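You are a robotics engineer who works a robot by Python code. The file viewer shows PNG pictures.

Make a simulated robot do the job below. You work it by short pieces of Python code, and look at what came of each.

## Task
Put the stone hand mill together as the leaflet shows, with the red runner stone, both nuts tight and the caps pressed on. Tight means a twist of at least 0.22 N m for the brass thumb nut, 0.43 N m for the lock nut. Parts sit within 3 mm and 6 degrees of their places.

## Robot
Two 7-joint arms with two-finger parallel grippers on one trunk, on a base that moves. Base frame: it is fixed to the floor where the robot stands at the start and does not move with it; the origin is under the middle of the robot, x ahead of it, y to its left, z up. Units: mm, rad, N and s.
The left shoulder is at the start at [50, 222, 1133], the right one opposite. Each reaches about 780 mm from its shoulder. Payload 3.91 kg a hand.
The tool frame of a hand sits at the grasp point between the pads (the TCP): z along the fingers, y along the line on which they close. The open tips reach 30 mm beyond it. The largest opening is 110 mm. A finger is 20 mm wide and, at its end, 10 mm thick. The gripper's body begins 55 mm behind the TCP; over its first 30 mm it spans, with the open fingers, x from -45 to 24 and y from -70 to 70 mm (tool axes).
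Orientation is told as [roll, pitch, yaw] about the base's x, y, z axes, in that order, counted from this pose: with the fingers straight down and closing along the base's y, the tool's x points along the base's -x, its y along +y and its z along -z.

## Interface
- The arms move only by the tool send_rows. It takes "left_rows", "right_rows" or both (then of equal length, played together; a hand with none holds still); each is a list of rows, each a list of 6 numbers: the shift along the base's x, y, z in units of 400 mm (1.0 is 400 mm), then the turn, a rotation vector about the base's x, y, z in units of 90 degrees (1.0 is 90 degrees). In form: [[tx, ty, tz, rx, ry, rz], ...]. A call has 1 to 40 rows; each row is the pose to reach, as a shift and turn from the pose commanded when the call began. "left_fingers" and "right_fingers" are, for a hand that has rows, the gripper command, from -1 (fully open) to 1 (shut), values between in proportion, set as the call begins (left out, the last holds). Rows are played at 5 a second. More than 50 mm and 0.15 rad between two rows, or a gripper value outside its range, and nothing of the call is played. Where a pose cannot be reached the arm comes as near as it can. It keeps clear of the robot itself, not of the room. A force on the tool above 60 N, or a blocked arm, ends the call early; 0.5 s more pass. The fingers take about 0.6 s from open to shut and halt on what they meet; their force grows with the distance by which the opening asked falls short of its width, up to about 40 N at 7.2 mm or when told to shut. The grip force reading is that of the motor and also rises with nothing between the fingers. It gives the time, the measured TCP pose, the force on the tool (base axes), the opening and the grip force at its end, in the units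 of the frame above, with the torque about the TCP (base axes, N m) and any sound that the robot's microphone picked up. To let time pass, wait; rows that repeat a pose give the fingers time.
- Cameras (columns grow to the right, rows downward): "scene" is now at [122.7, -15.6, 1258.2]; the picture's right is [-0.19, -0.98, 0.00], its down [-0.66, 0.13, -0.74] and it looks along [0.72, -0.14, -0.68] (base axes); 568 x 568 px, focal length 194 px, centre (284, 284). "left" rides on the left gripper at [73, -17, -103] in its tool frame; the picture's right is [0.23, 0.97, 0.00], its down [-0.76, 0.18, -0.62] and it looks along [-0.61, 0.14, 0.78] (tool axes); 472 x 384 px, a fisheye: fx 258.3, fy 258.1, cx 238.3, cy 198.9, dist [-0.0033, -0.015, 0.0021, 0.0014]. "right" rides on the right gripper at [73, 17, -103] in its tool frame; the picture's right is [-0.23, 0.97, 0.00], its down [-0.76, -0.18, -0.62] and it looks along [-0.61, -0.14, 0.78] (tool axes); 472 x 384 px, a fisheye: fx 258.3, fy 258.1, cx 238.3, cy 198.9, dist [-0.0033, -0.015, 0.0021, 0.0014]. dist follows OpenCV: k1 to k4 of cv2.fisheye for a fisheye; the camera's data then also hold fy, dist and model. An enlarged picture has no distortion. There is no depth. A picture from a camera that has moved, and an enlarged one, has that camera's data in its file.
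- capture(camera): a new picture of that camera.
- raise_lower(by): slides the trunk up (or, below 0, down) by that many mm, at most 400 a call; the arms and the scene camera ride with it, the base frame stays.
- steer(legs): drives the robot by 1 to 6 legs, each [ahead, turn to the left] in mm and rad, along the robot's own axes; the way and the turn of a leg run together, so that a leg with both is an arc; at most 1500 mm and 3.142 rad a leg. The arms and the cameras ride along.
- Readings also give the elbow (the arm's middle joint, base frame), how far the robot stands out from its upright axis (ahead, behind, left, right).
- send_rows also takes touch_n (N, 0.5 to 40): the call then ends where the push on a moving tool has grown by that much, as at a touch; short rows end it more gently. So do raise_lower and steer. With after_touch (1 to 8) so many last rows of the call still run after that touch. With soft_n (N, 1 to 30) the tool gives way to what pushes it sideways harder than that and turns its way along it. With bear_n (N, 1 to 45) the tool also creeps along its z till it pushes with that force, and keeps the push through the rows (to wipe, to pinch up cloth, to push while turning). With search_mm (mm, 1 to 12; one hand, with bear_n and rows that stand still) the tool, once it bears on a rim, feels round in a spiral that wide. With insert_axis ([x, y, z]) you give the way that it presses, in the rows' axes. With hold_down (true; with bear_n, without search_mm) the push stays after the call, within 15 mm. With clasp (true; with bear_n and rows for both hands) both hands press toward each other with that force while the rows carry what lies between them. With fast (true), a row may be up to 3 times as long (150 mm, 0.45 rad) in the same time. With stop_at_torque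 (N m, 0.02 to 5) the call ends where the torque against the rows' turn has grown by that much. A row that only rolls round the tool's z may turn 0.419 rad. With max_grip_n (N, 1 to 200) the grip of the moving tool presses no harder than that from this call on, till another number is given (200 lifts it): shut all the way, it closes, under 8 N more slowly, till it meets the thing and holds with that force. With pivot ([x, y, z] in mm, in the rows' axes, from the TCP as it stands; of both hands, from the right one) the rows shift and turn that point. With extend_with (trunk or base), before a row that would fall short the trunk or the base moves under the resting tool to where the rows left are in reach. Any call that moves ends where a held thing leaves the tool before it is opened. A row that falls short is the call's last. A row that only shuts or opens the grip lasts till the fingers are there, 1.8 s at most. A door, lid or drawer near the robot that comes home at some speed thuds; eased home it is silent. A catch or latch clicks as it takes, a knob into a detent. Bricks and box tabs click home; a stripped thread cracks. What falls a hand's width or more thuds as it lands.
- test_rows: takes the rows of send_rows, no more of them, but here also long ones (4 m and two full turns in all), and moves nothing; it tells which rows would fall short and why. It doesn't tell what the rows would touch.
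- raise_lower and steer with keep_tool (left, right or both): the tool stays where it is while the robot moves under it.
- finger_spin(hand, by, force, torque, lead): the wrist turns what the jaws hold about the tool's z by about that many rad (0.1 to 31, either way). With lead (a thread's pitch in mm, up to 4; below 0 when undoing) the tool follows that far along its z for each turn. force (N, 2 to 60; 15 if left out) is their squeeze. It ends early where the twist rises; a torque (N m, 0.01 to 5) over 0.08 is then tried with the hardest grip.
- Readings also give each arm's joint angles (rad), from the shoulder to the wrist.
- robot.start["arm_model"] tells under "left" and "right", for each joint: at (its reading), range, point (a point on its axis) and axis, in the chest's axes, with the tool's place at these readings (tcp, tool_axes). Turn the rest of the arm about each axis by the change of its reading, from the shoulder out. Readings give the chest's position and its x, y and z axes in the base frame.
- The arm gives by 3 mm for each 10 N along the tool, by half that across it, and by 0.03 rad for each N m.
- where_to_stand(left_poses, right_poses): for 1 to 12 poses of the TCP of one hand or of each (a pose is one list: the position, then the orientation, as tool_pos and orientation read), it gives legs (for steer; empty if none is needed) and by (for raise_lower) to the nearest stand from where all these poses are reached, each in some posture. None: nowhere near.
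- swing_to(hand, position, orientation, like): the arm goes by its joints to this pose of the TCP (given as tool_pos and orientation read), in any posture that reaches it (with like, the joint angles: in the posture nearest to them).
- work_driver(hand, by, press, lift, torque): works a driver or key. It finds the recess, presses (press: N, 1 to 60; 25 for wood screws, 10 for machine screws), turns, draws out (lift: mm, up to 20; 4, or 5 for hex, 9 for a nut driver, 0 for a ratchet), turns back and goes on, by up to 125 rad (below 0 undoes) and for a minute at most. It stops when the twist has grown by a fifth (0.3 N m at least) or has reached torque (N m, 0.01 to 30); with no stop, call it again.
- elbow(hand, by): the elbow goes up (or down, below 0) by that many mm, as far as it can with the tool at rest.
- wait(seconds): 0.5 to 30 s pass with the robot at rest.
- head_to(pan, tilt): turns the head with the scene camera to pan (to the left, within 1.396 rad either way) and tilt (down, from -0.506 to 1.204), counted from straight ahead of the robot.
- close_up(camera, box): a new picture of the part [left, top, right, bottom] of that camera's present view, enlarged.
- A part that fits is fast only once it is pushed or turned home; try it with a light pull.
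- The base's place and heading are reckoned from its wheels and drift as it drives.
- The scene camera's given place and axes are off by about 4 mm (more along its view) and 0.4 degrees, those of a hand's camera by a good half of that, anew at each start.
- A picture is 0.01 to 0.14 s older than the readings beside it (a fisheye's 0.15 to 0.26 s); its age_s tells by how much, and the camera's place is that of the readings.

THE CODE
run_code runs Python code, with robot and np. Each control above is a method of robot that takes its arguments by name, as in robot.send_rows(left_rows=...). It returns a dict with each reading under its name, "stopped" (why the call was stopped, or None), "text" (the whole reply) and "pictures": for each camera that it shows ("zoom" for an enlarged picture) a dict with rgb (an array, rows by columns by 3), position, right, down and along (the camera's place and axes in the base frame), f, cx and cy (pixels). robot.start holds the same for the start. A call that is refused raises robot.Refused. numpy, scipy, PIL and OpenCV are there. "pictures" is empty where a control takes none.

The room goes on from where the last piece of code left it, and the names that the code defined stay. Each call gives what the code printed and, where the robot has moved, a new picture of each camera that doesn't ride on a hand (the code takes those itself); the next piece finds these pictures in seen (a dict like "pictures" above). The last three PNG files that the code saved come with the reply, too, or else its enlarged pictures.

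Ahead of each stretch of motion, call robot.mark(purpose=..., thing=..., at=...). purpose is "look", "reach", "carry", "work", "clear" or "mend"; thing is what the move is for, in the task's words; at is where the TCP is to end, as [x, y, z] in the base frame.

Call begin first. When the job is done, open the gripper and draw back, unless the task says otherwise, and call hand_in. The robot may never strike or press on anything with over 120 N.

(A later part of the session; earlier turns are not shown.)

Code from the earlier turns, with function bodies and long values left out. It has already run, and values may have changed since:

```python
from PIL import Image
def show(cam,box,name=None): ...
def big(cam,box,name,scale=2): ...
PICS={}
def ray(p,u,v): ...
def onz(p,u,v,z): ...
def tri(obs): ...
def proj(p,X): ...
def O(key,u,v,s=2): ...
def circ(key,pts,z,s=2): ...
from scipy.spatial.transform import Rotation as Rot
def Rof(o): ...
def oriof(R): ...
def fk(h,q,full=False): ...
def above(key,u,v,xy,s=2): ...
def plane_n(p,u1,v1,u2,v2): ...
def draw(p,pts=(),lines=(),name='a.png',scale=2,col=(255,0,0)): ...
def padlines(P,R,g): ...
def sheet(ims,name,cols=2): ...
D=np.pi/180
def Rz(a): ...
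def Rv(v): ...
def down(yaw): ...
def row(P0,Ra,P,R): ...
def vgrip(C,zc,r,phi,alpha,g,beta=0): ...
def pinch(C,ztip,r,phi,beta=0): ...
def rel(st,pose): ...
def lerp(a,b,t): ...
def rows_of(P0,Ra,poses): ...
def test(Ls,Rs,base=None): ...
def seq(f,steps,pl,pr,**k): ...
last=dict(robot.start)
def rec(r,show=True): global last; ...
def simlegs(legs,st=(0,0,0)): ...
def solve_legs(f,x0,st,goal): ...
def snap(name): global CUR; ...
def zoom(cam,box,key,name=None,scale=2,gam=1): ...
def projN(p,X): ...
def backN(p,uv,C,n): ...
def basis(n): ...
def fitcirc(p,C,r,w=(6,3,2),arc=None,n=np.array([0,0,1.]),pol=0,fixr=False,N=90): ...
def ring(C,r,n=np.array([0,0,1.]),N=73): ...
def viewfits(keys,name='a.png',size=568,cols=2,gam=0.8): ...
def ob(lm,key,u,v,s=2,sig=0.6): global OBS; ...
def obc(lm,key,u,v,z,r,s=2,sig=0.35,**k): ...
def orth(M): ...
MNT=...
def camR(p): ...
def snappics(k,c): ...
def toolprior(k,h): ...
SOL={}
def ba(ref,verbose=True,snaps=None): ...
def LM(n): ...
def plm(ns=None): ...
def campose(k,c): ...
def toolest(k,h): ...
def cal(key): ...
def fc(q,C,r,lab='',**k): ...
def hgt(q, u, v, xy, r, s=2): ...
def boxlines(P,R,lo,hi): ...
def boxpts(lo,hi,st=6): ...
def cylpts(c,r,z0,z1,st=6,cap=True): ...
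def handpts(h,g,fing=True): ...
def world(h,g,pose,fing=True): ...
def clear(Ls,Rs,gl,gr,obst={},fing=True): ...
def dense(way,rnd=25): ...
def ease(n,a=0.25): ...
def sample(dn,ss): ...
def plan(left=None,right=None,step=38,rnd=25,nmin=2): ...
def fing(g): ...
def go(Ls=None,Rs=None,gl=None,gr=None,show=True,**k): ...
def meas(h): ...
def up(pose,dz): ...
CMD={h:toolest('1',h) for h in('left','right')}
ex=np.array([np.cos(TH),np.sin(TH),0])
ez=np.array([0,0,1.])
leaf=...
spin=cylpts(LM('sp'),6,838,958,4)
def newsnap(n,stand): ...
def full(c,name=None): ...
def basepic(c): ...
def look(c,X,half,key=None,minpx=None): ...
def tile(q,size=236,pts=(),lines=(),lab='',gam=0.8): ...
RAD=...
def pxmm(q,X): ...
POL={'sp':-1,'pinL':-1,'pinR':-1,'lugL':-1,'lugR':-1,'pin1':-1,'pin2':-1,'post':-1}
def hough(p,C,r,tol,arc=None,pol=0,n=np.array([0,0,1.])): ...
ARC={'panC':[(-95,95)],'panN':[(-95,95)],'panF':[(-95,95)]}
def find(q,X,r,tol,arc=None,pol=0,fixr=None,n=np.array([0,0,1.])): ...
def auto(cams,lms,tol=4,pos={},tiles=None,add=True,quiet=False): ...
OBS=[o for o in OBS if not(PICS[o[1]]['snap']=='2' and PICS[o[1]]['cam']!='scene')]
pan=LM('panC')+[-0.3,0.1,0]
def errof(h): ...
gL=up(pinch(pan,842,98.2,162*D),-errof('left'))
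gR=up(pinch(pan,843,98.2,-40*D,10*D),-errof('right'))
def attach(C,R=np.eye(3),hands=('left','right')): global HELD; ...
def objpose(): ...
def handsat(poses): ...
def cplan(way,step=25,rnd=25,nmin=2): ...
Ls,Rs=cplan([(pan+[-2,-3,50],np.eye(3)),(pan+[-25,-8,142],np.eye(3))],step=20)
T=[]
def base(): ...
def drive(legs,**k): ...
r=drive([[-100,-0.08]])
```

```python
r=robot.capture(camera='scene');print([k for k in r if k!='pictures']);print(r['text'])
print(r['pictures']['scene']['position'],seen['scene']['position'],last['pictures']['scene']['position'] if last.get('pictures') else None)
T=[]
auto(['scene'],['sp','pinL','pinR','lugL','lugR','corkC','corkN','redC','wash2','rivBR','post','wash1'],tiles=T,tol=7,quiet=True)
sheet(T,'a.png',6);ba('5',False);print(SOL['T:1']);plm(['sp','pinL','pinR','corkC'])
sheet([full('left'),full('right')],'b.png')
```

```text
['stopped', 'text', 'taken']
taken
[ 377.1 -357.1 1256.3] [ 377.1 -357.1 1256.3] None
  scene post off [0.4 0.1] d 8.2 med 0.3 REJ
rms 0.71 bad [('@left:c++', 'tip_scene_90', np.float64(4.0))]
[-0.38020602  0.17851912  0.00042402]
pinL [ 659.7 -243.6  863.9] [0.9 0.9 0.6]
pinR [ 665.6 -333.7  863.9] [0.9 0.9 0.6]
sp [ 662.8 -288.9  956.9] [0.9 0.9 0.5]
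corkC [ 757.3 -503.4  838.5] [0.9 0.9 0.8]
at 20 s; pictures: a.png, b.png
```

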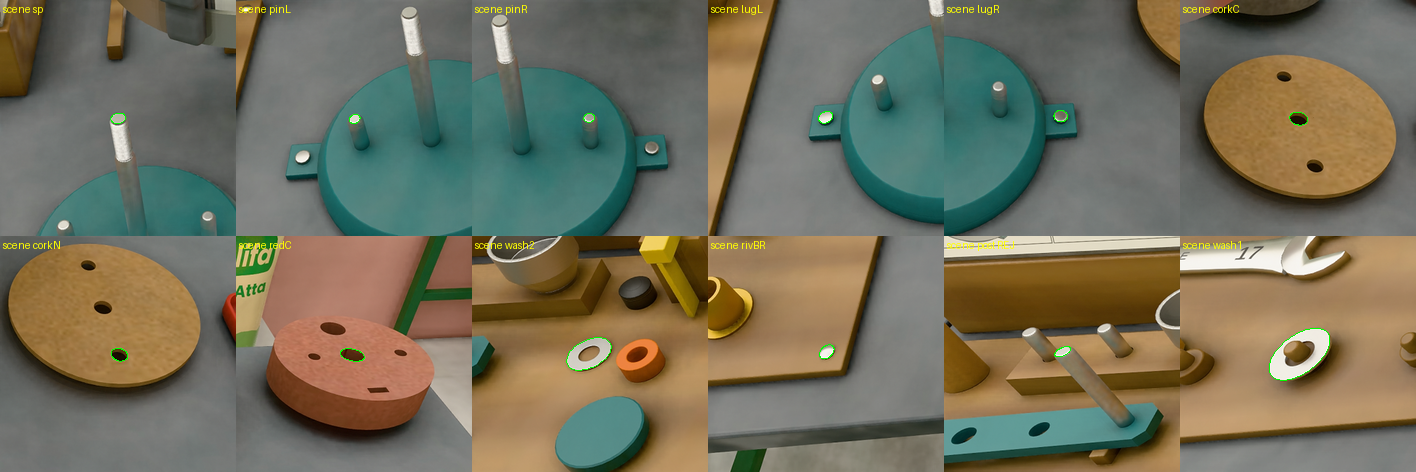

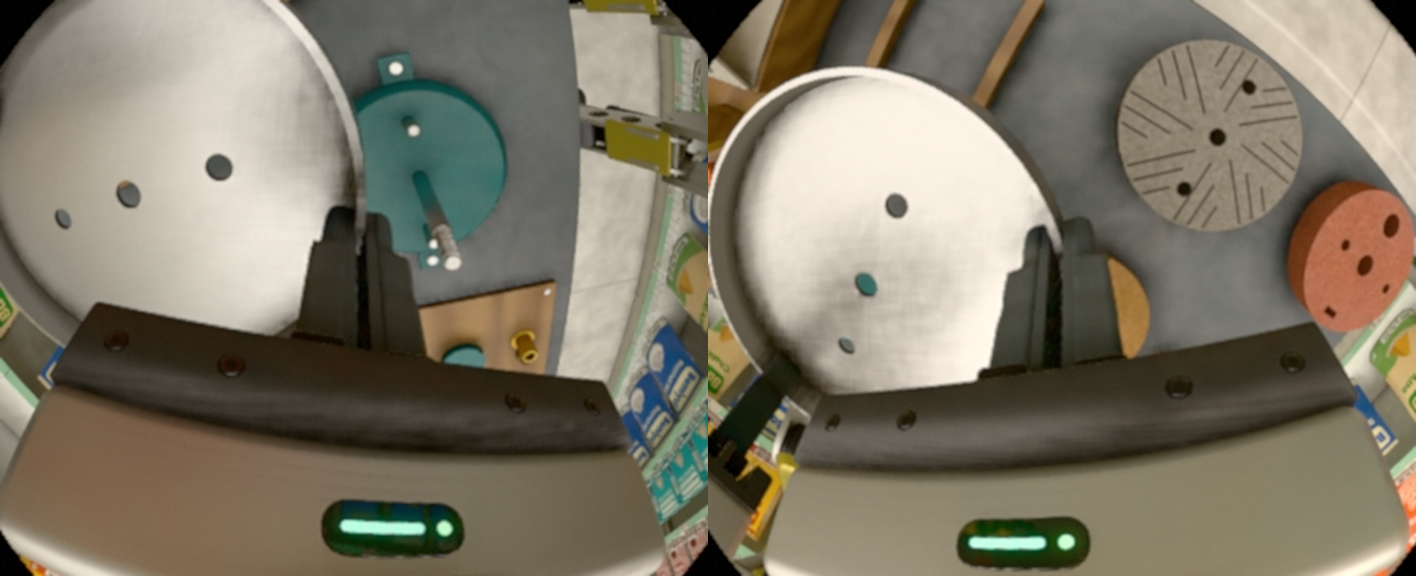

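```python
class BD(dict):
    def __getitem__(s,k): return dict.__getitem__(s,k.split('#')[0])
    def get(s,k,d=None): return dict.get(s,k.split('#')[0],d)
RAD,ARC,POL=BD(RAD),BD(ARC),BD(POL);RAD['post']=4.1
def resync():
    e=np.mean([toolest(CUR,h)[0]-CMD[h][0] for h in CMD],0);e[2]=0
    for h in CMD: CMD[h]=(CMD[h][0]+e,CMD[h][1])
    print('resync',e.round(1))
resync()
C,R=objpose();pos={'panC#5':C,'panN#5':C-45*R@ex,'panF#5':C+45*R@ex}
T=[]
auto(['left','right','scene'],list(pos),pos=pos,tiles=T)
auto(['left'],['sp','pinR','lugR','rivBR'],tiles=T,quiet=True);auto(['right'],['bedC','bedN','bedF','redC','redL','redFeed'],tiles=T,quiet=True)
sheet(T,'a.png',7);ba('5',False);plm(['sp','pinL','pinR']+list(pos));print(C,Rot.from_matrix(R).as_rotvec())
for h in CMD: print(h,errof(h).round(1))
```

```text
resync [-4.5 -0.4  0. ]
  left panC#5 off [2.7 0.1] d 12.6 med 0.73 
  left panN#5 off [ 1.8 -0.3] d 11.0 med 0.85 
  left panF#5 off [3.9 0.6] d 11.0 med 0.6 
  right panC#5 off [-2.4  1.5] d 12.6 med 0.84 REJ
  right panN#5 off [-3.5  1. ] d 11.0 med 0.53 
  right panF#5 off [-1.6  2. ] d 11.0 med 0.86 REJ
  scene panC#5 off [ 2.4 -0.6] d 12.6 med 0.22 
  scene panN#5 off [ 2.2 -1. ] d 11.0 med 0.27 
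  scene panF#5 off [ 2.8 -0.1] d 11.0 med 0.14 
rms 0.73 bad [('@left:c++', 'tip_scene_90', np.float64(4.3))]
pinL [ 659.5 -243.3  864.4] [0.4 0.4 0.5]
pinR [ 665.5 -333.4  864.5] [0.4 0.4 0.5]
sp [ 662.6 -288.5  957.4] [0.4 0.4 0.5]
panC#5 [ 796.2 -364.9  980.1] [0.5 0.4 0.6]
panN#5 [ 751.3 -364.6  980.1] [0.4 0.4 0.5]
panF#5 [ 841.4 -365.3  980.1] [0.8 0.4 0.7]
[ 796.20209626 -364.78846378  978.15584967] [-0.     0.    -0.083]
left [-0.  -1.1  0.2]
right [ 0.2  0.9 -0.8]
at 20 s; pictures: a.png
```

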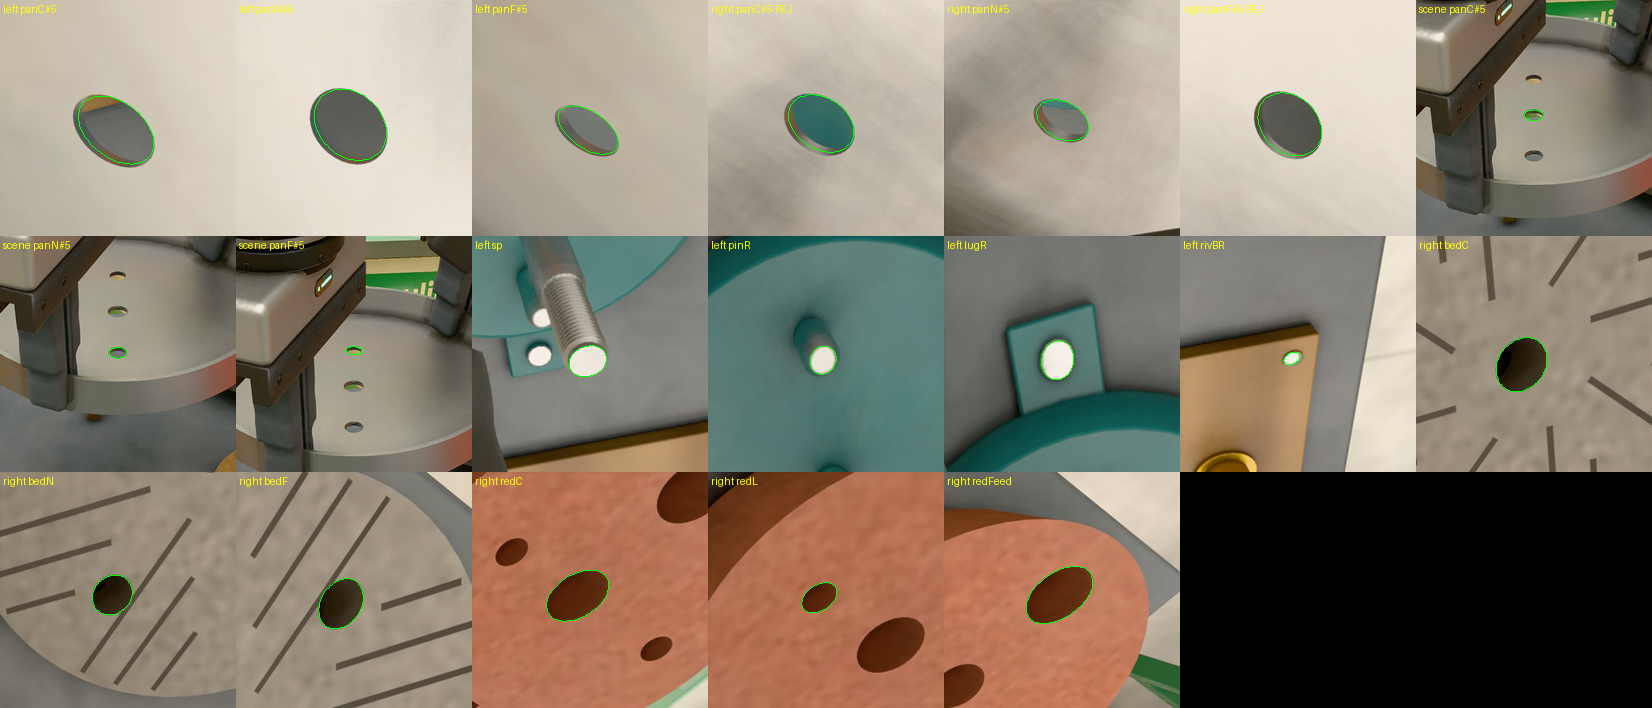

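```python
RAD['panC']=6.6;RAD['panN']=RAD['panF']=5.7
for lm,key,u,v,sg in list(OBS):
    if lm.startswith('pan') and PICS[key]['cam']!='scene' and PICS[key]['snap'] in('2','5'):
        q=cal(key);X=onz(q,u,v,LM(lm)[2]);f=find(q,X,RAD[lm],1.0,ARC.get(lm));ob(lm,key,*f['uv'],s=1,sig=sg)
auto(['right','scene'],list(pos),pos={k:LM(k) for k in pos},tiles=[],quiet=True)
ba('5',False);plm(['sp','pinL','pinR']+list(pos))
def ang(a,b): return np.arctan2(b[1]-a[1],b[0]-a[0])
C=np.mean([LM(k) for k in pos],0);a0=ang(LM('panN#5'),LM('panF#5'));attach(C,Rz(a0))
def mill():
    c=(LM('pinL')+LM('pinR')+2*LM('sp'))/4;return np.array([c[0],c[1],0.]),(ang(LM('pinL'),LM('pinR'))+2*ang(LM('lugL'),LM('lugR')))/3
M,am=mill();print(M,am/D,a0/D)
Ls,Rs=cplan([(M+[20,-10,981],Rz(a0+(am-a0)*0.9)),(M+[0,0,968],Rz(am))],step=30)
print(len(Ls),clear(Ls,Rs,3,3,{'leaf':leaf,'spin':spin}),test(Ls+handsat([(M+[0,0,838],Rz(am))])[0],Rs+handsat([(M+[0,0,838],Rz(am))])[1],CMD))
```

```text
rms 0.72 bad [('@left:c++', 'tip_scene_90', np.float64(4.3))]
pinL [ 659.5 -243.3  864.6] [0.4 0.4 0.5]
pinR [ 665.5 -333.3  864.6] [0.4 0.4 0.5]
sp [ 662.6 -288.5  957.5] [0.4 0.4 0.5]
panC#5 [ 796.5 -364.8  980.2] [0.4 0.4 0.5]
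panN#5 [ 751.5 -364.5  980.2] [0.4 0.4 0.5]
panF#5 [ 841.4 -365.2  980.3] [0.4 0.4 0.5]
[ 662.52687276 -288.40084099    0.        ] -86.17253431793714 -0.45561805588629095
20 {'hands': (70.6, 0), 'L-leaf': (141.7, 19), 'R-leaf': (219.2, 0), 'L-spin': (28.3, 4), 'R-spin': (80.9, 17)} every row is in reach
at 20 s; pictures: scene, 179_zoom.png, 180_zoom.png, 181_zoom.png
```

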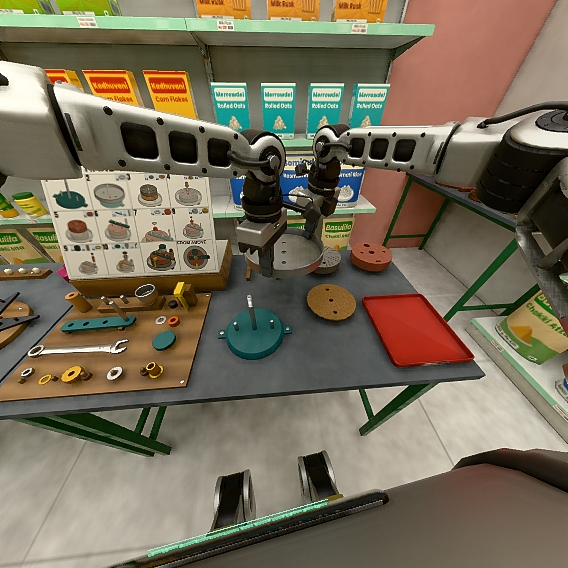

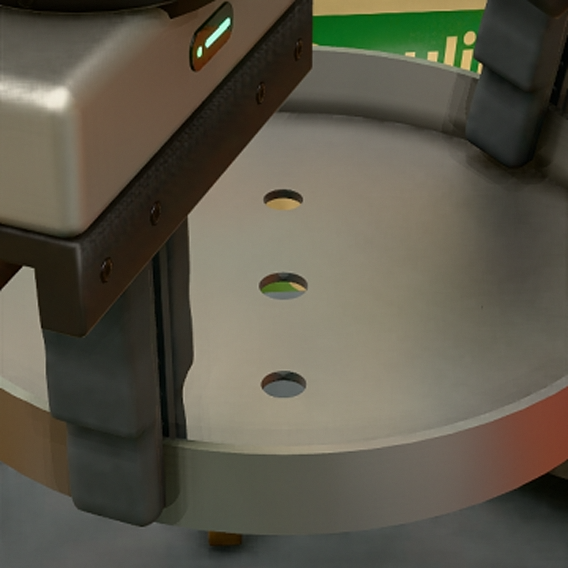

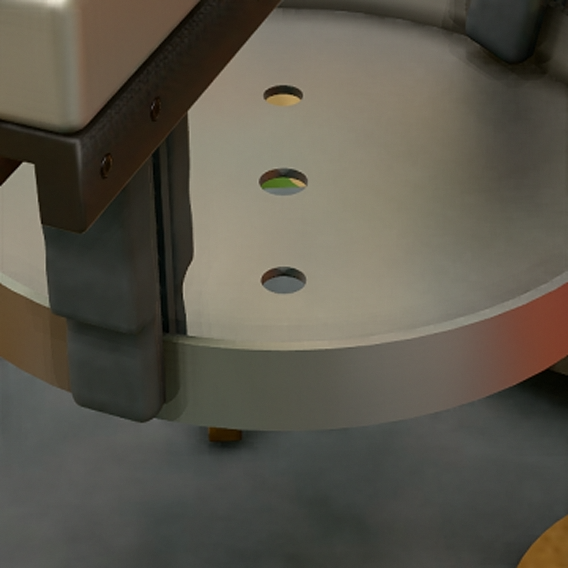

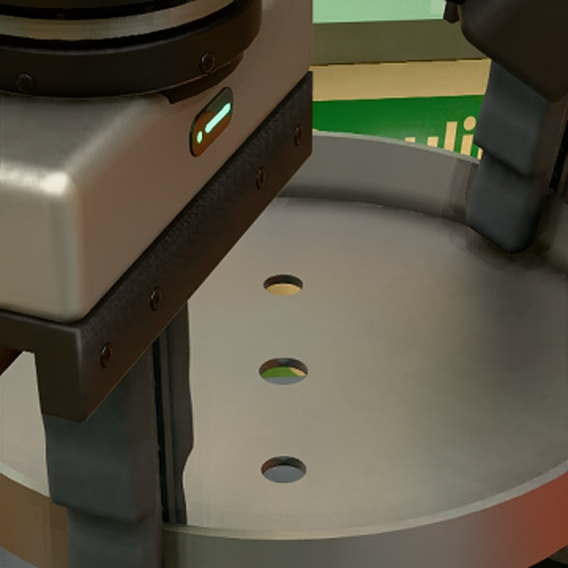

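```python
Ls,Rs=cplan([(M+[20,-10,981],Rz(a0+(am-a0)*0.9)),(M+[0,0,966],Rz(am))],step=30)
r=go(Ls,Rs)
newsnap('6','5')
def holes(pre,tag):
    C,R=objpose();return {pre+'C#'+tag:C,pre+'N#'+tag:C-45*R[:,0],pre+'F#'+tag:C+45*R[:,0]}
pos=holes('pan','6');T=[]
auto(['left','right','scene'],list(pos),pos=pos,tiles=T,quiet=True);auto(['scene'],['corkC','redC','rivBR','wash1','lugL','lugR'],tiles=T,quiet=True)
sheet(T,'a.png',8);ba('5',False);plm(['sp']+list(pos))
sheet([full('left'),full('right')],'b.png')
```

```text
t 24.3 stopped: None | base [256.0, -361.0, 0.173] chest [254.1, -362.5, 1130.5]
  left [692.7, -195.6, 999.0] [0.001, 0.002, -0.331] F [-1.6, 0.8, -2.1] T [0.05, 0.01, -0.17] open 1.4 39.7
  right [593.4, -359.0, 999.9] [0.007, 0.171, 2.427] F [2.6, -1.7, -2.4] T [-0.06, 0.0, -0.29] open 3.4 39.4
  >> left joints allow a turn about the tool's z of: [0.349, -5.934] | right joints allow a turn about the tool's z of: [1.222, -5.411]
  err left [-0.5 -0.8 -0.4] [ 0.002  0.002 -0.009]
  err right [-1.   0.6 -1.6] [-0.003  0.007 -0.009]
  scene panF#6 off [-1.1 -3. ] d 11.4 med 0.57 REJ
rms 0.71 bad [('@left:c++', 'tip_scene_90', np.float64(4.2))]
sp [ 662.8 -288.5  957.6] [0.3 0.3 0.5]
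panC#6 [ 661.7 -288.6  965.8] [0.4 0.3 0.7]
panN#6 [ 659.1 -243.7  965.9] [0.4 0.4 0.7]
panF#6 [ 664.3 -333.4  965.7] [0.4 0.3 0.7]
at 24 s; pictures: scene, a.png, b.png
```

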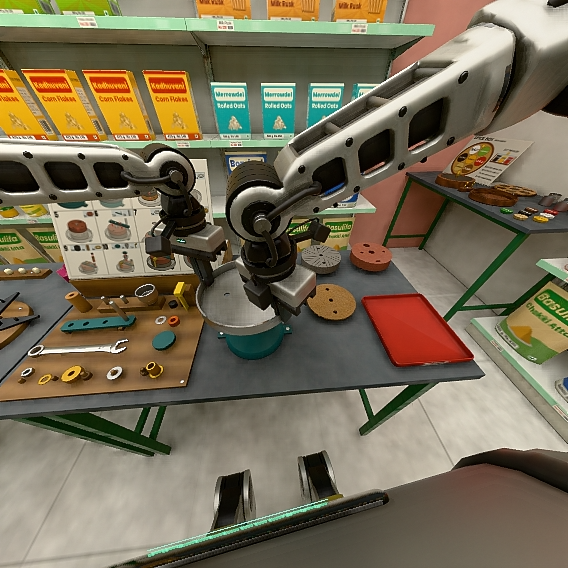

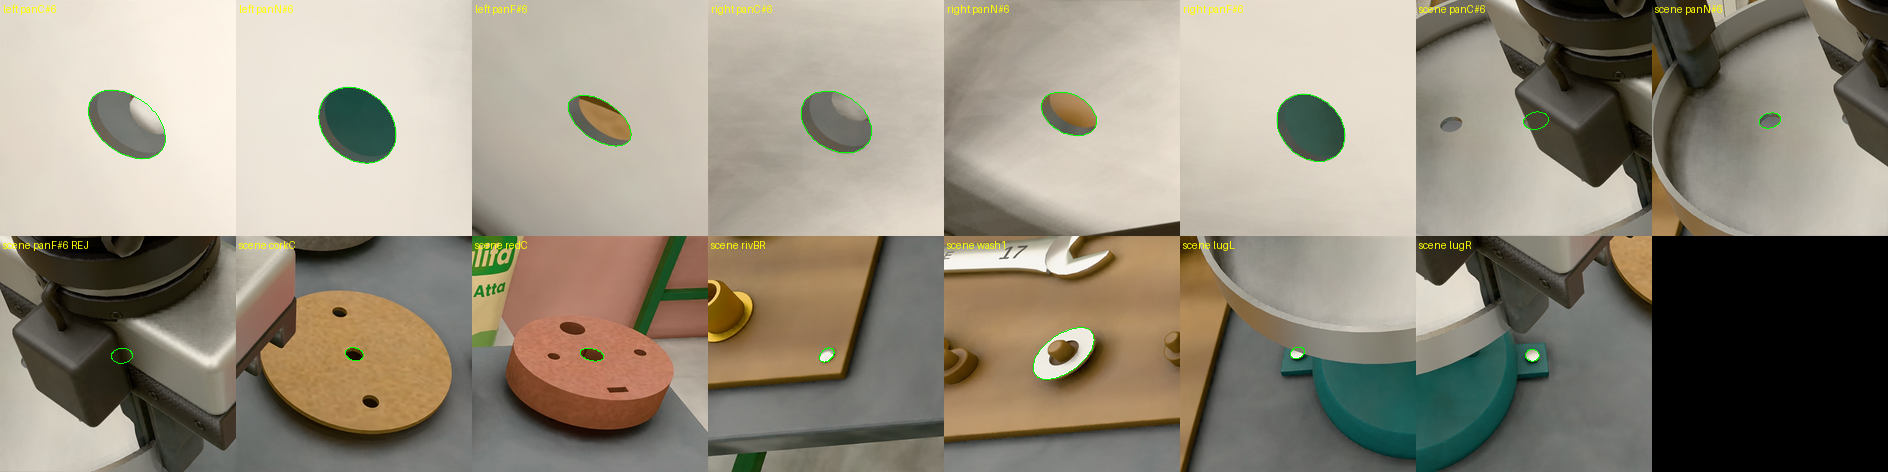

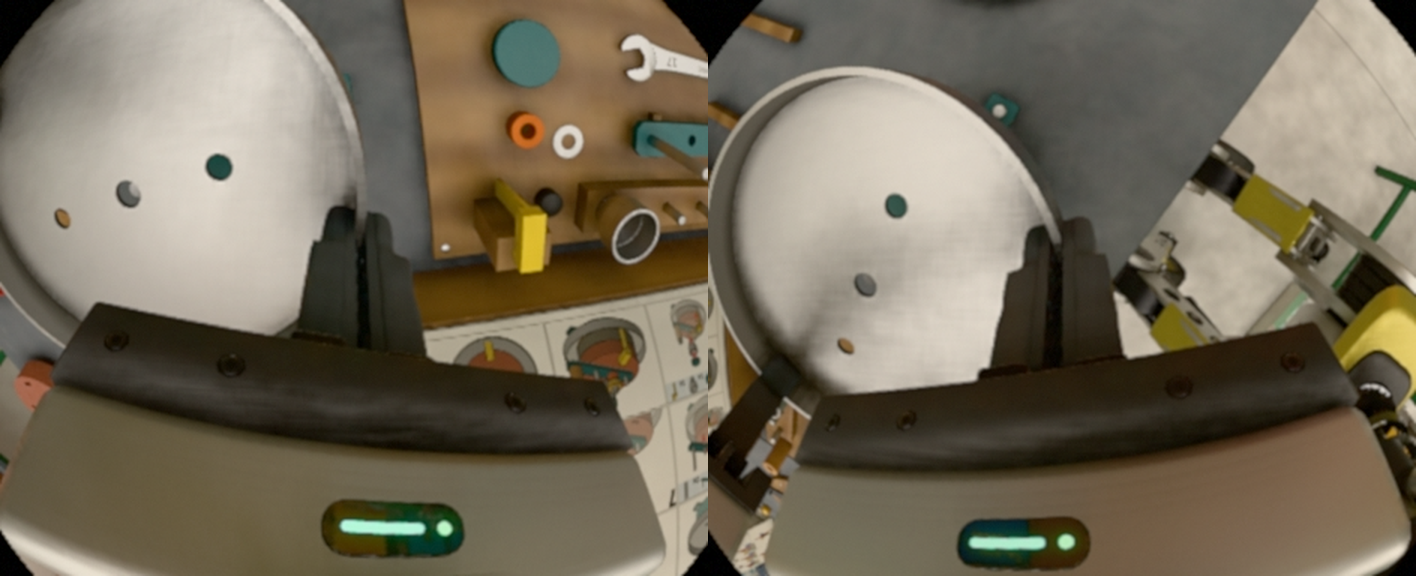

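```python
def drop(lm,cam=None,sn=None):
    global OBS
    OBS=[o for o in OBS if not(o[0]==lm and (cam is None or PICS[o[1]]['cam']==cam) and (sn is None or PICS[o[1]]['snap']==sn))]
drop('panC#6','scene');drop('lugL','scene','6')
T=[];auto(['left'],['orange','wash2','rivTR','pin2','hole3'],tiles=T,quiet=True);auto(['right'],['lugR'],tiles=T,quiet=True)
ba('5',False);plm(['sp','pinL','pinR']+list(pos))
for c in('left','right'):
    q=look(c,LM('panC#6'),12);T.append(tile(q,lines=[ring(LM('sp'),4),ring(LM('panC#6'),6.6)]))
sheet(T,'a.png',4)
```

```text
rms 0.71 bad [('@left:c++', 'tip_scene_90', np.float64(4.1))]
pinL [ 659.9 -243.3  864.6] [0.3 0.3 0.5]
pinR [ 665.8 -333.3  864.7] [0.3 0.3 0.5]
sp [ 662.9 -288.5  957.5] [0.3 0.3 0.5]
panC#6 [ 661.9 -288.5  965.5] [0.3 0.3 0.5]
panN#6 [ 659.3 -243.5  965.7] [0.3 0.3 0.5]
panF#6 [ 664.6 -333.5  965.5] [0.3 0.3 0.6]
at 24 s; pictures: a.png
```

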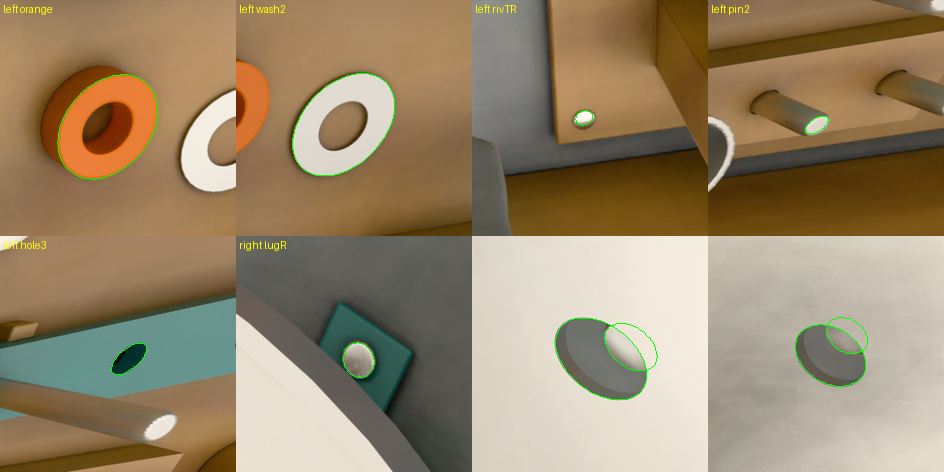

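```python
C=np.mean([LM(k) for k in pos],0);a0=ang(LM('panN#6'),LM('panF#6'));attach(C,Rz(a0));M,am=mill()
Ls,Rs=cplan([(M+[0,0,962],Rz(am)),(M+[0,0,838.5],Rz(am))],step=6,rnd=2)
print(len(Ls));r=go(Ls,Rs,touch_n=8)
print(objpose()[0])
newsnap('7','5');sheet([full('left'),full('right')],'b.png')
```

```text
27
t 30.4 stopped: None | base [256.0, -361.0, 0.173] chest [253.1, -363.5, 1129.5]
  left [693.0, -194.9, 874.3] [-0.001, 0.0, -0.321] F [-1.0, 3.2, 2.1] T [0.09, 0.04, -0.14] open 1.4 40.3
  right [596.3, -361.2, 875.7] [0.007, 0.175, 2.433] F [0.0, -4.0, 2.7] T [-0.02, -0.01, -0.21] open 3.4 40.0
  >> left joints allow a turn about the tool's z of: [0.349, -5.76] | right joints allow a turn about the tool's z of: [0.349, -5.585]
  err left [-0.4 -0.5  2. ] [-0.001  0.    -0.006]
  err right [ 0.4 -1.2  1.3] [-0.006  0.004 -0.011]
[ 662.84972962 -288.38301631  838.5       ]
at 30 s; pictures: scene, b.png
```

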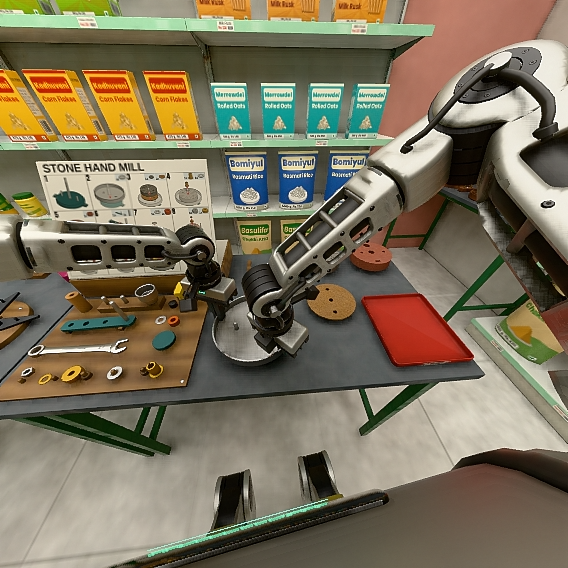

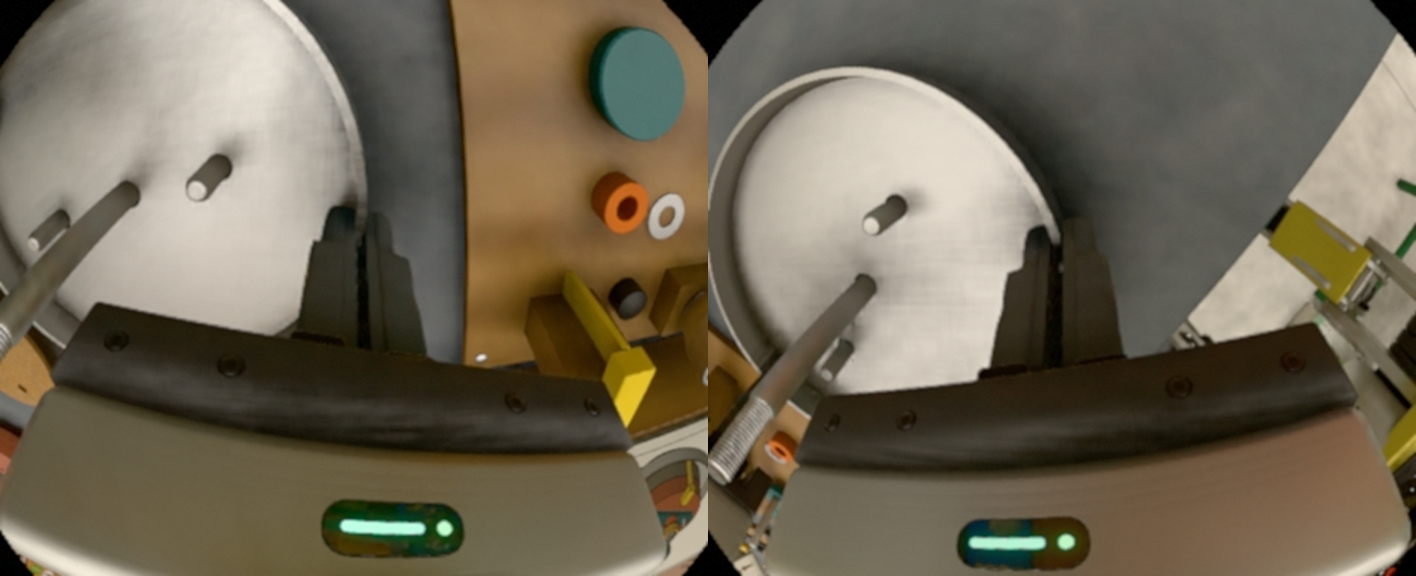

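```python
T=[];auto(['left'],['orange','wash2','pinL'],tiles=T,quiet=True);auto(['right'],['pinR'],tiles=T,quiet=True);auto(['scene'],['corkC','corkN','corkF','redC','rivBR','wash1'],tiles=T,quiet=True)
ba('5',False);plm(['sp','corkC','corkN','corkF'])
for c in('left','right'):
    q=look(c,[M[0],M[1],841],20);print(c,[hgt(q,*proj(q,[M[0],M[1],z]),M,6.6,s=1) for z in(841,)])
    f=fc(q,[M[0],M[1],841],6.6,c,arc=[(-80,80)],fixr=True,w=(14,4,2));print('  floor z',tri([(q,*f['uv'])]+[(dict(position=np.array([M[0],M[1],2000.]),right=np.array([1.,0,0]),down=np.array([0,-1.,0]),along=-ez,f=1,cx=0,cy=0),0,0)]))
ims=[]
for h,sg in(('right',1),('left',-1)):
    P,R=toolest(CUR,h);q=look('scene',P+R@[60,sg*17,-110],60);ims.append(tile(q,size=600,gam=.6,lines=boxlines(P,R,[55,sg*17-14,-135],[90,sg*17+14,-97])))
sheet(ims,'a.png')
q=cal('s1_discs');print('tray',onz(q,757/2,800/2,832),onz(q,790/2,753/2,832),'cork bottom',hgt(q,490,1052,LM('corkC'),70))
```

```text
left pinL off [ 0.6 -0.7] d 6.8 med 1.23 REJ
  right pinR off [ 0.4 -0.1] d 6.7 med 1.19 REJ
rms 0.7 bad [('@left:c++', 'tip_scene_90', np.float64(4.1))]
sp [ 663.  -288.6  957.6] [0.3 0.3 0.5]
corkN [ 712.3 -506.   839.5] [0.4 0.4 0.7]
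corkC [ 757.3 -503.   839.5] [0.4 0.3 0.6]
corkF [ 802.2 -500.1  839.4] [0.5 0.4 0.7]
left [849.2]
left [ 663.5 -288.2  841. ] d 13.2 inl 0.98
  floor z (array([ 663.2, -288.2,  841.1]), [0.35, 0.35])
right [848.8]
right [ 663.7 -288.9  841. ] d 13.2 inl 0.97
  floor z (array([ 663.3, -288.5,  840.7]), [0.46, 0.46])
tray [ 761.92076045 -594.95937351  832.        ] [ 776.96226285 -608.59723884  832.        ] cork bottom 835.7
at 30 s; pictures: a.png
```

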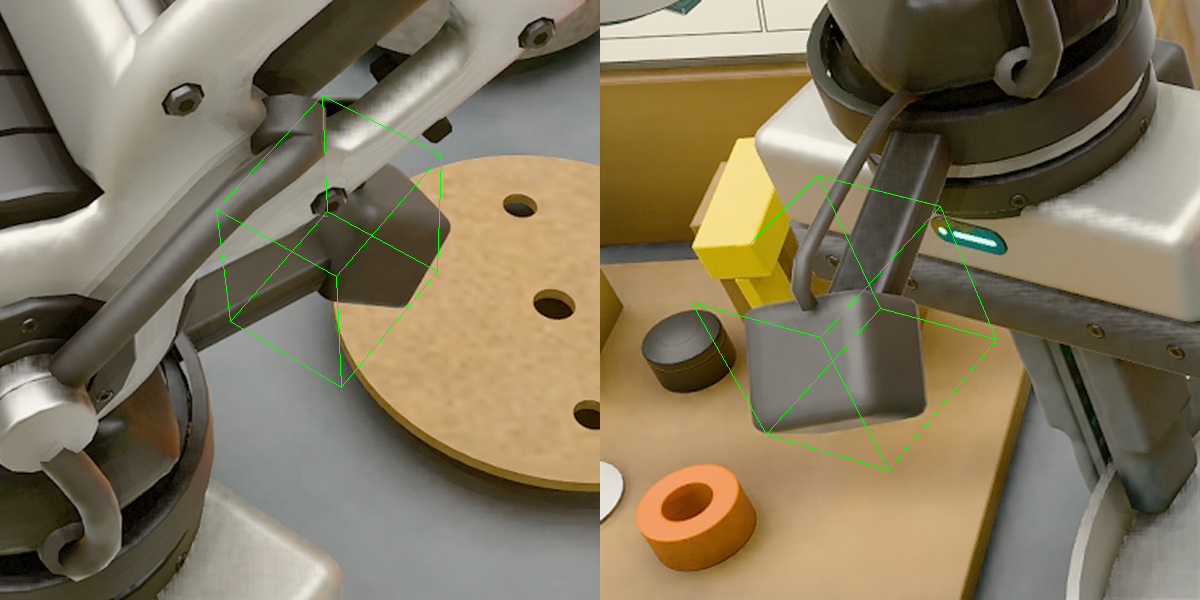

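```python
def handpts(h,g,fing=True):
    sg=-1 if h=='left' else 1
    L=[boxpts([-45,-57,-105],[24,57,-55]),boxpts([-13,-13,-25],[13,13,0],4)@MNT[h][1].T+MNT[h][0],boxpts([35,sg*12-8,-132],[78,sg*12+8,-112]),cylpts([0,0],42,-230,-105,10,False)]
    for s in(1,-1):
        y=lambda a,b:sorted([s*(g/2+a),s*(g/2+b)])
        L.append(boxpts([-10,y(0,16)[0],-70],[10,y(0,16)[1],-10],5))
        if fing: L+=[boxpts([-10,y(0,16)[0],-10],[10,y(0,16)[1],8],3),boxpts([-10,y(0,10)[0],8],[10,y(0,10)[1],30],2.5)]
    return np.vstack(L)
def vgrip(C,zc,r,phi,alpha,g,beta=0,zt=30,out=0):
    u=np.array([np.cos(phi),np.sin(phi),0])
    z=-u*np.sin(alpha)-ez*np.cos(alpha);x=-u*np.cos(alpha)+ez*np.sin(alpha);y=np.cross(z,x)
    R=Rv(u*beta)@np.c_[x,y,z];h=g/2*np.cos(beta)
    return np.array([C[0],C[1],zc])+u*(np.sqrt(r*r-h*h)+out)-R@np.array([10,0,zt]),R
cork=LM('corkC');wall=np.vstack([cylpts(M,r,841,861.8,2,False) for r in(96.8,100)])
def cg(ph,out=0,dz=0): return vgrip(cork,836+dz,70,ph*D,14*D,24,zt=27.5,out=out)
pl=142
L0,R0_=CMD['left'],CMD['right']
Ls,Rs=plan(left=[up(L0,45),(np.array([680,-215,1010.]),down(5*D)),(np.array([665,-310,1020.]),down(70*D)),up(cg(pl,22),75),cg(pl,5,22)],
           right=[up(R0_,45),(np.array([640,-440,960.]),down(-185*D)),(np.array([780,-580,980.]),down(-90*D)),up(cg(pl-180,22),70),cg(pl-180,5,22)],step=34,rnd=20)
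spin=cylpts(M,6,838,958,4)
print(len(Ls),clear(Ls,Rs,24,24,{'leaf':leaf,'spin':spin,'wall':wall}))
print(clear([cg(pl)],[cg(pl-180)],24,24,{'wall':wall}))
print(test(Ls+[cg(pl)],Rs+[cg(pl-180)],CMD))
Image.new('RGB',(8,8)).save('a.png')
```

```text
40 {'hands': (39.8, 39), 'L-leaf': (78.3, 0), 'R-leaf': (235.7, 0), 'L-spin': (27.9, 15), 'R-spin': (34.9, 0), 'L-wall': (9.4, 0), 'R-wall': (9.9, 1)}
{'hands': (29.8, 0), 'L-wall': (37.6, 0), 'R-wall': (185.7, 0)}
Traceback (most recent call last):
  File "code38", line 23, in <module>
    print(test(Ls+[cg(pl)],Rs+[cg(pl-180)],CMD))
          ~~~~^^^^^^^^^^^^^^^^^^^^^^^^^^^^^^^^^
  File "code14", line 13, in test
    return robot.test_rows(**kw)['text']
           ~~~~~~~~~~~~~~~^^^^^^
Refused: the rows must be a list of 1 to 40 entries
at 30 s; pictures: none, as the robot has not moved
```

```python
def steps(Xs,h):
    X=[CMD[h]]+Xs;return round(max(np.linalg.norm(a[0]-b[0]) for a,b in zip(X,X[1:])),1),round(max(Rot.from_matrix(a[1]@b[1].T).magnitude() for a,b in zip(X,X[1:])),3)
print(steps(Ls,'left'),steps(Rs,'right'));t=test(Ls,Rs,CMD);print(t)
if t.startswith('every'):
    robot.mark(purpose='clear',thing='flour pan',at=[693,-195,918])
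    go([CMD['left']],[CMD['right']],24,24,show=False)
    robot.mark(purpose='reach',thing='cork disc',at=[float(v) for v in cg(pl)[0].round()])
    r=go(Ls,Rs);print(r['left_joint angles'],r['right_joint angles'],r['left_elbow'],r['right_elbow'])
    newsnap('8','5');sheet([full('left'),full('right')],'b.png')
```

```text
(np.float64(18.8), 0.1) (np.float64(16.9), 0.111)
every row is in reach
  >> left joints allow a turn about the tool's z of: [0.349, -5.76] | right joints allow a turn about the tool's z of: [0.349, -5.585]
t 40.0 stopped: None | base [256.0, -361.0, 0.173] chest [253.4, -362.6, 1132.1]
  left [685.6, -447.6, 882.9] [-0.007, 0.243, 2.472] F [0.3, 0.3, 1.0] T [0.02, -0.01, 0.0] open 23.6 0.1
  right [828.9, -557.6, 881.4] [0.003, 0.243, -0.667] F [-0.6, 0.4, -0.2] T [-0.02, -0.05, -0.01] open 24.4 0.1
  >> left joints allow a turn about the tool's z of: [3.665, -2.443] | right joints allow a turn about the tool's z of: [5.061, -0.873]
  err left [-0.5 -0.2  0.6] [ 0.006 -0.003 -0.005]
  err right [ 0.4  1.  -0.9] [ 0.001 -0.003 -0.004]
[1.82, -0.258, -2.08, 1.344, -1.342, 0.902, 0.691] [1.621, 0.684, -1.934, 1.04, -1.134, 1.407, -2.028] [552.3, -179.7, 1196.5] [610.7, -704.3, 1136.2]
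at 40 s; pictures: scene, b.png
```

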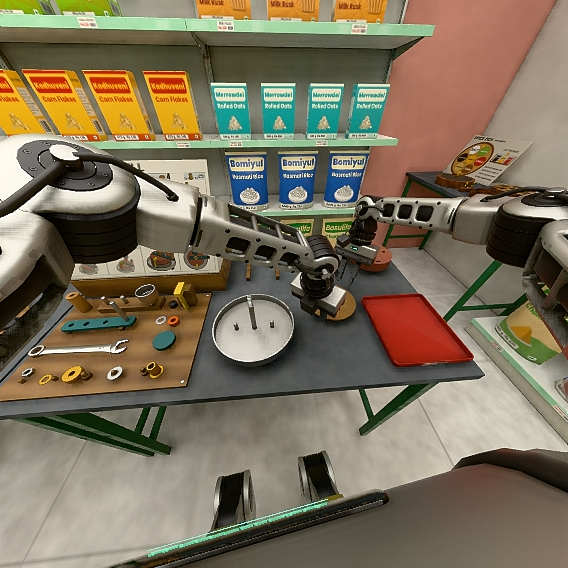

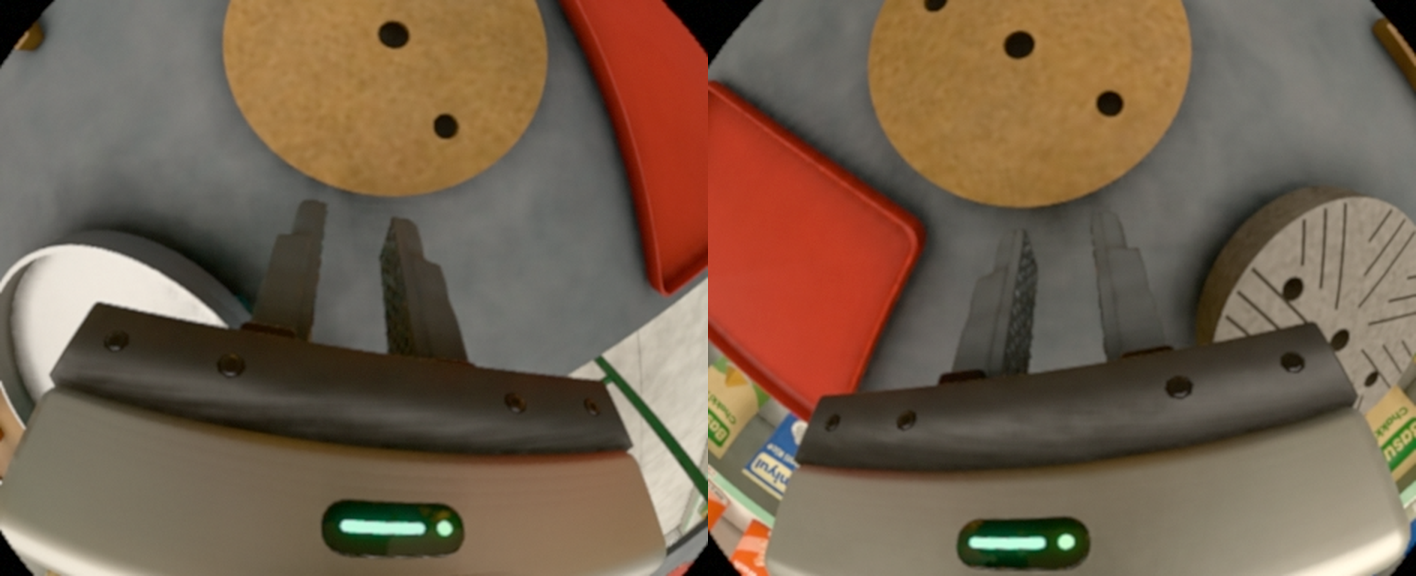

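```python
T=[];auto(['left'],['corkC','corkN'],tiles=T);auto(['right'],['corkC','corkF','bedN'],tiles=T);auto(['scene'],['sp','pinL','pinR','rivBR','wash1'],tiles=T,quiet=True)
ba('5',False);plm(['sp','corkC','corkN','corkF']);sheet(T,'a.png',5)
for h in CMD: print(h,errof(h).round(1))
cork=LM('corkC');T=[]
for c,ph in(('left',pl),('right',pl-180)):
    q=look(c,cork+[70*np.cos(ph*D),70*np.sin(ph*D),0],30);T.append(tile(q,size=500,lines=[ring(cork,70,N=200)]+padlines(*toolest(CUR,c),last[c+'_opening'])))
sheet(T,'b.png')
```

```text
left corkC off [-0.2 -0.4] d 13.2 med 0.11 
  left corkN off [ 0.2 -0.4] d 11.4 med 0.1 
  right corkC off [0.2 0.8] d 13.1 med 0.1 
  right corkF off [-0.2  0.7] d 11.4 med 0.12 
  right bedN off [-1.   0.6] d 11.4 med 0.1 
rms 0.69 bad [('@left:c++', 'tip_scene_90', np.float64(4.0))]
sp [ 663.  -288.6  957.6] [0.2 0.2 0.5]
corkN [ 712.6 -506.1  839. ] [0.3 0.3 0.5]
corkC [ 757.3 -503.   839.3] [0.3 0.3 0.6]
corkF [ 802.1 -500.   839.3] [0.3 0.3 0.6]
left [-0.4 -1.2  0.6]
right [ 0.  -0.3  0.8]
at 40 s; pictures: a.png, b.png
```

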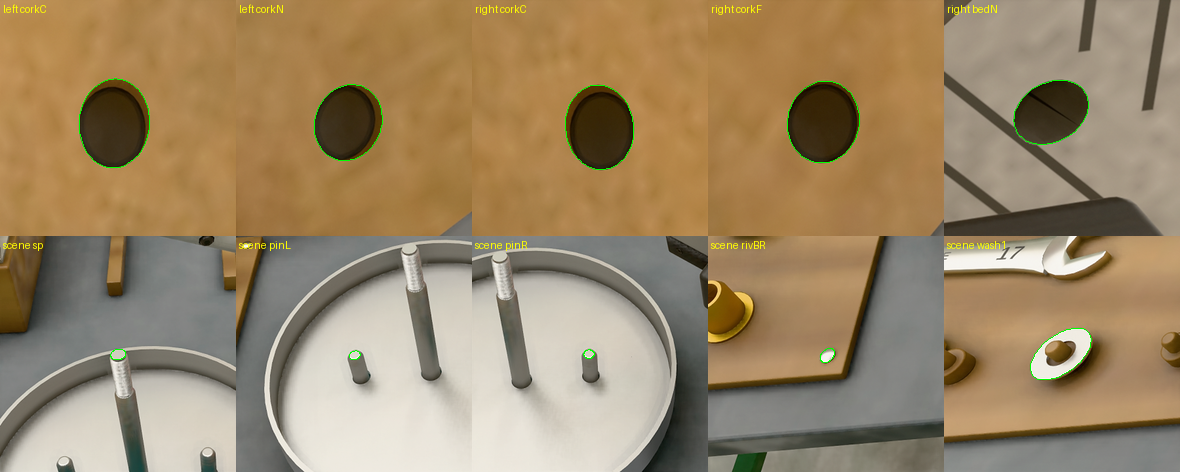

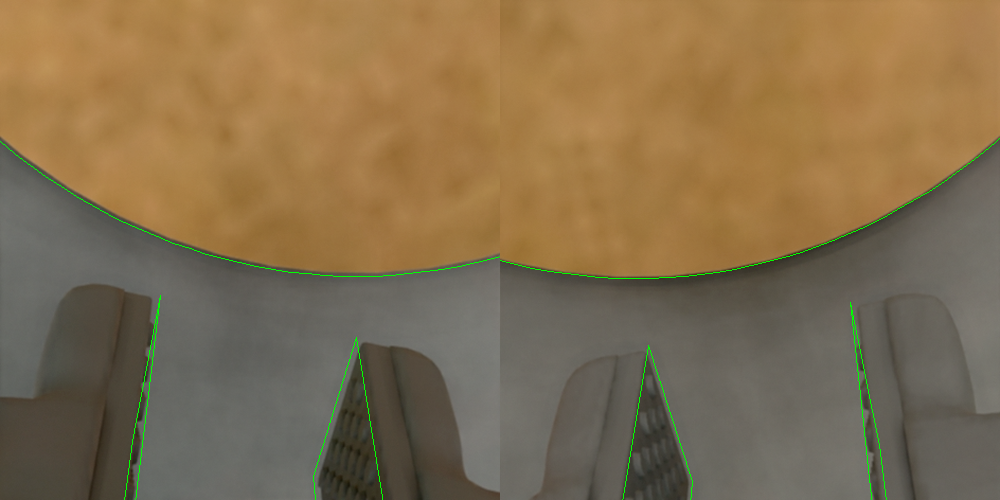

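```python
eL,eR=errof('left'),errof('right')
Ls,Rs=plan([up(cg(pl,3,-0.3),-eL),up(cg(pl,-2,-0.3),-eL)],[up(cg(pl-180,3,-0.3),-eR),up(cg(pl-180,-2,-0.3),-eR)],step=4,rnd=3)
print(len(Ls));r=go(Ls,Rs,touch_n=14)
def squeeze():
    u=CMD['left'][0]-CMD['right'][0];u[2]=0;u/=np.linalg.norm(u);a,b=np.array(last['left_ft_force']),np.array(last['right_ft_force'])
    print('squeeze',round(a@u,1),round(-b@u,1),'net',(a+b).round(1));return (a@u-b@u)/2
squeeze()
newsnap('9','5');T=[]
for c,ph in(('left',pl),('right',pl-180)):
    q=look(c,cork+[70*np.cos(ph*D),70*np.sin(ph*D),0],30);T.append(tile(q,size=500))
sheet(T,'b.png')
```

```text
9
t 42.1 stopped: None | base [256.0, -361.0, 0.173] chest [252.6, -362.1, 1128.1]
  left [691.3, -448.8, 858.5] [-0.009, 0.239, 2.471] F [-3.0, 2.4, 0.9] T [0.04, 0.04, 0.0] open 23.6 0.5
  right [823.6, -554.5, 858.1] [0.003, 0.241, -0.667] F [3.3, -2.8, -0.5] T [-0.03, -0.05, 0.0] open 24.4 0.4
  >> left joints allow a turn about the tool's z of: [3.665, -2.443] | right joints allow a turn about the tool's z of: [5.061, -0.873]
  err left [-0.8  1.6 -0.8] [ 0.01  -0.001 -0.005]
  err right [ 0.7 -0.5 -1.1] [ 0.    -0.004 -0.004]
squeeze 3.8 4.3 net [ 0.3 -0.4  0.4]
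at 42 s; pictures: scene, b.png
```

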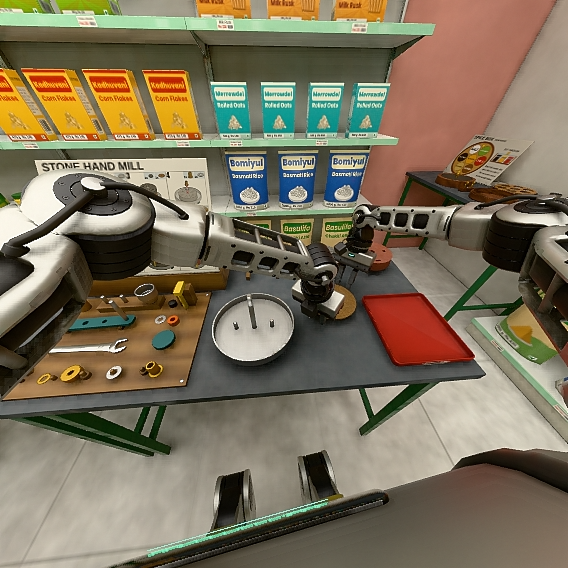

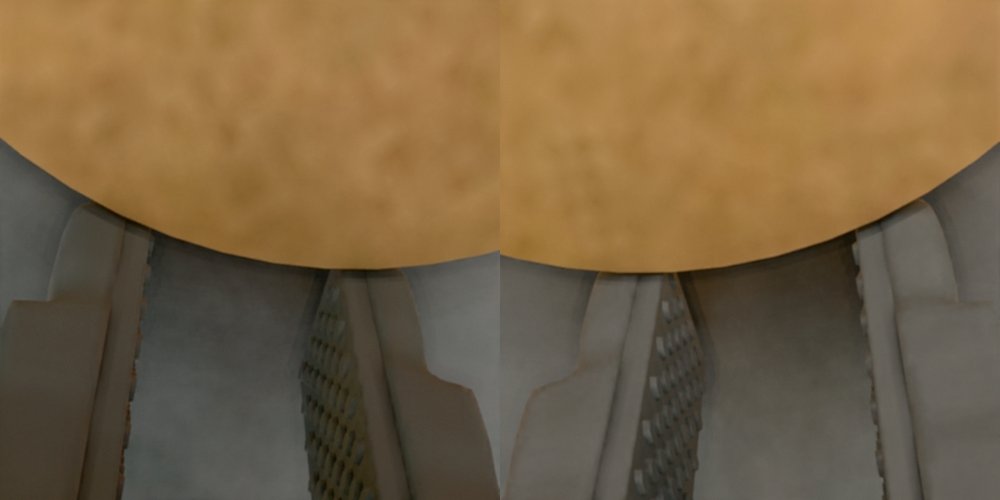

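```python
def tighten(d):
    u=CMD['left'][0]-CMD['right'][0];u[2]=0;u/=np.linalg.norm(u);C,R=objpose()
    HELD['left']=(HELD['left'][0]-d*R.T@u,HELD['left'][1]);HELD['right']=(HELD['right'][0]+d*R.T@u,HELD['right'][1]);return C,R
def cplan(way,step=25,rnd=25,nmin=2,start=None):
    dn=dense([start or objpose()]+way,rnd);n=min(40,max(nmin,int(np.ceil(len(dn[0])*1.23/step))));return handsat(sample(dn,ease(n)))
a0=ang(LM('corkN'),LM('corkF'));attach(cork,Rz(a0));st=tighten(1.8)
robot.mark(purpose='carry',thing='cork disc',at=[712,-225,877])
Ls,Rs=cplan([(cork+[0,0,60],Rz(a0)),(cork+[-8,20,140],Rz(a0-8*D))],step=18,start=st)
L1,R1=handsat([st]);r=go(L1+Ls,R1+Rs);squeeze()
newsnap('10','5');pos=holes('cork','10');T=[]
auto(['left'],['corkC#10','corkN#10'],pos=pos,tiles=T);auto(['right'],['corkC#10','corkF#10'],pos=pos,tiles=T)
ba('5',False);plm(list(pos));print(objpose()[0]);sheet(T,'a.png',5)
```

```text
t 45.0 stopped: None | base [256.0, -361.0, 0.173] chest [252.3, -362.2, 1135.2]
  left [690.7, -422.1, 998.1] [-0.006, 0.238, 2.332] F [-4.6, 4.5, 0.3] T [0.11, 0.13, -0.1] open 23.7 0.5
  right [807.8, -541.5, 997.2] [0.004, 0.232, -0.808] F [4.8, -4.5, 0.5] T [-0.12, -0.12, -0.01] open 24.4 0.4
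  >> left joints allow a turn about the tool's z of: [3.491, -2.967] | right joints allow a turn about the tool's z of: [4.887, -1.222]
  err left [-2.6  1.1 -1.2] [ 0.009  0.    -0.005]
  err right [ 1.9 -0.2 -2. ] [-0.006 -0.011 -0.006]
squeeze 6.4 6.6 net [0.2 0.  0.8]
  left corkC#10 off [-0.3 -0.3] d 13.3 med 0.1 
  left corkN#10 off [-0.1 -0.2] d 11.5 med 0.12 
  right corkC#10 off [0.5 0.9] d 13.2 med 0.1 
  right corkF#10 off [0.1 0.8] d 11.5 med 0.1 
rms 0.69 bad [('@left:c++', 'tip_scene_90', np.float64(3.9))]
corkC#10 [ 749.4 -482.6  979.9] [0.4 0.4 1.6]
corkN#10 [ 679.5 -510.6  860.5] [ 40.4  49.6 189.5]
corkF#10 [ 800.9 -478.2  860.1] [ 11.8  12.7 199.2]
[ 749.30682582 -482.9824623   979.31523558]
at 45 s; pictures: scene, a.png
```

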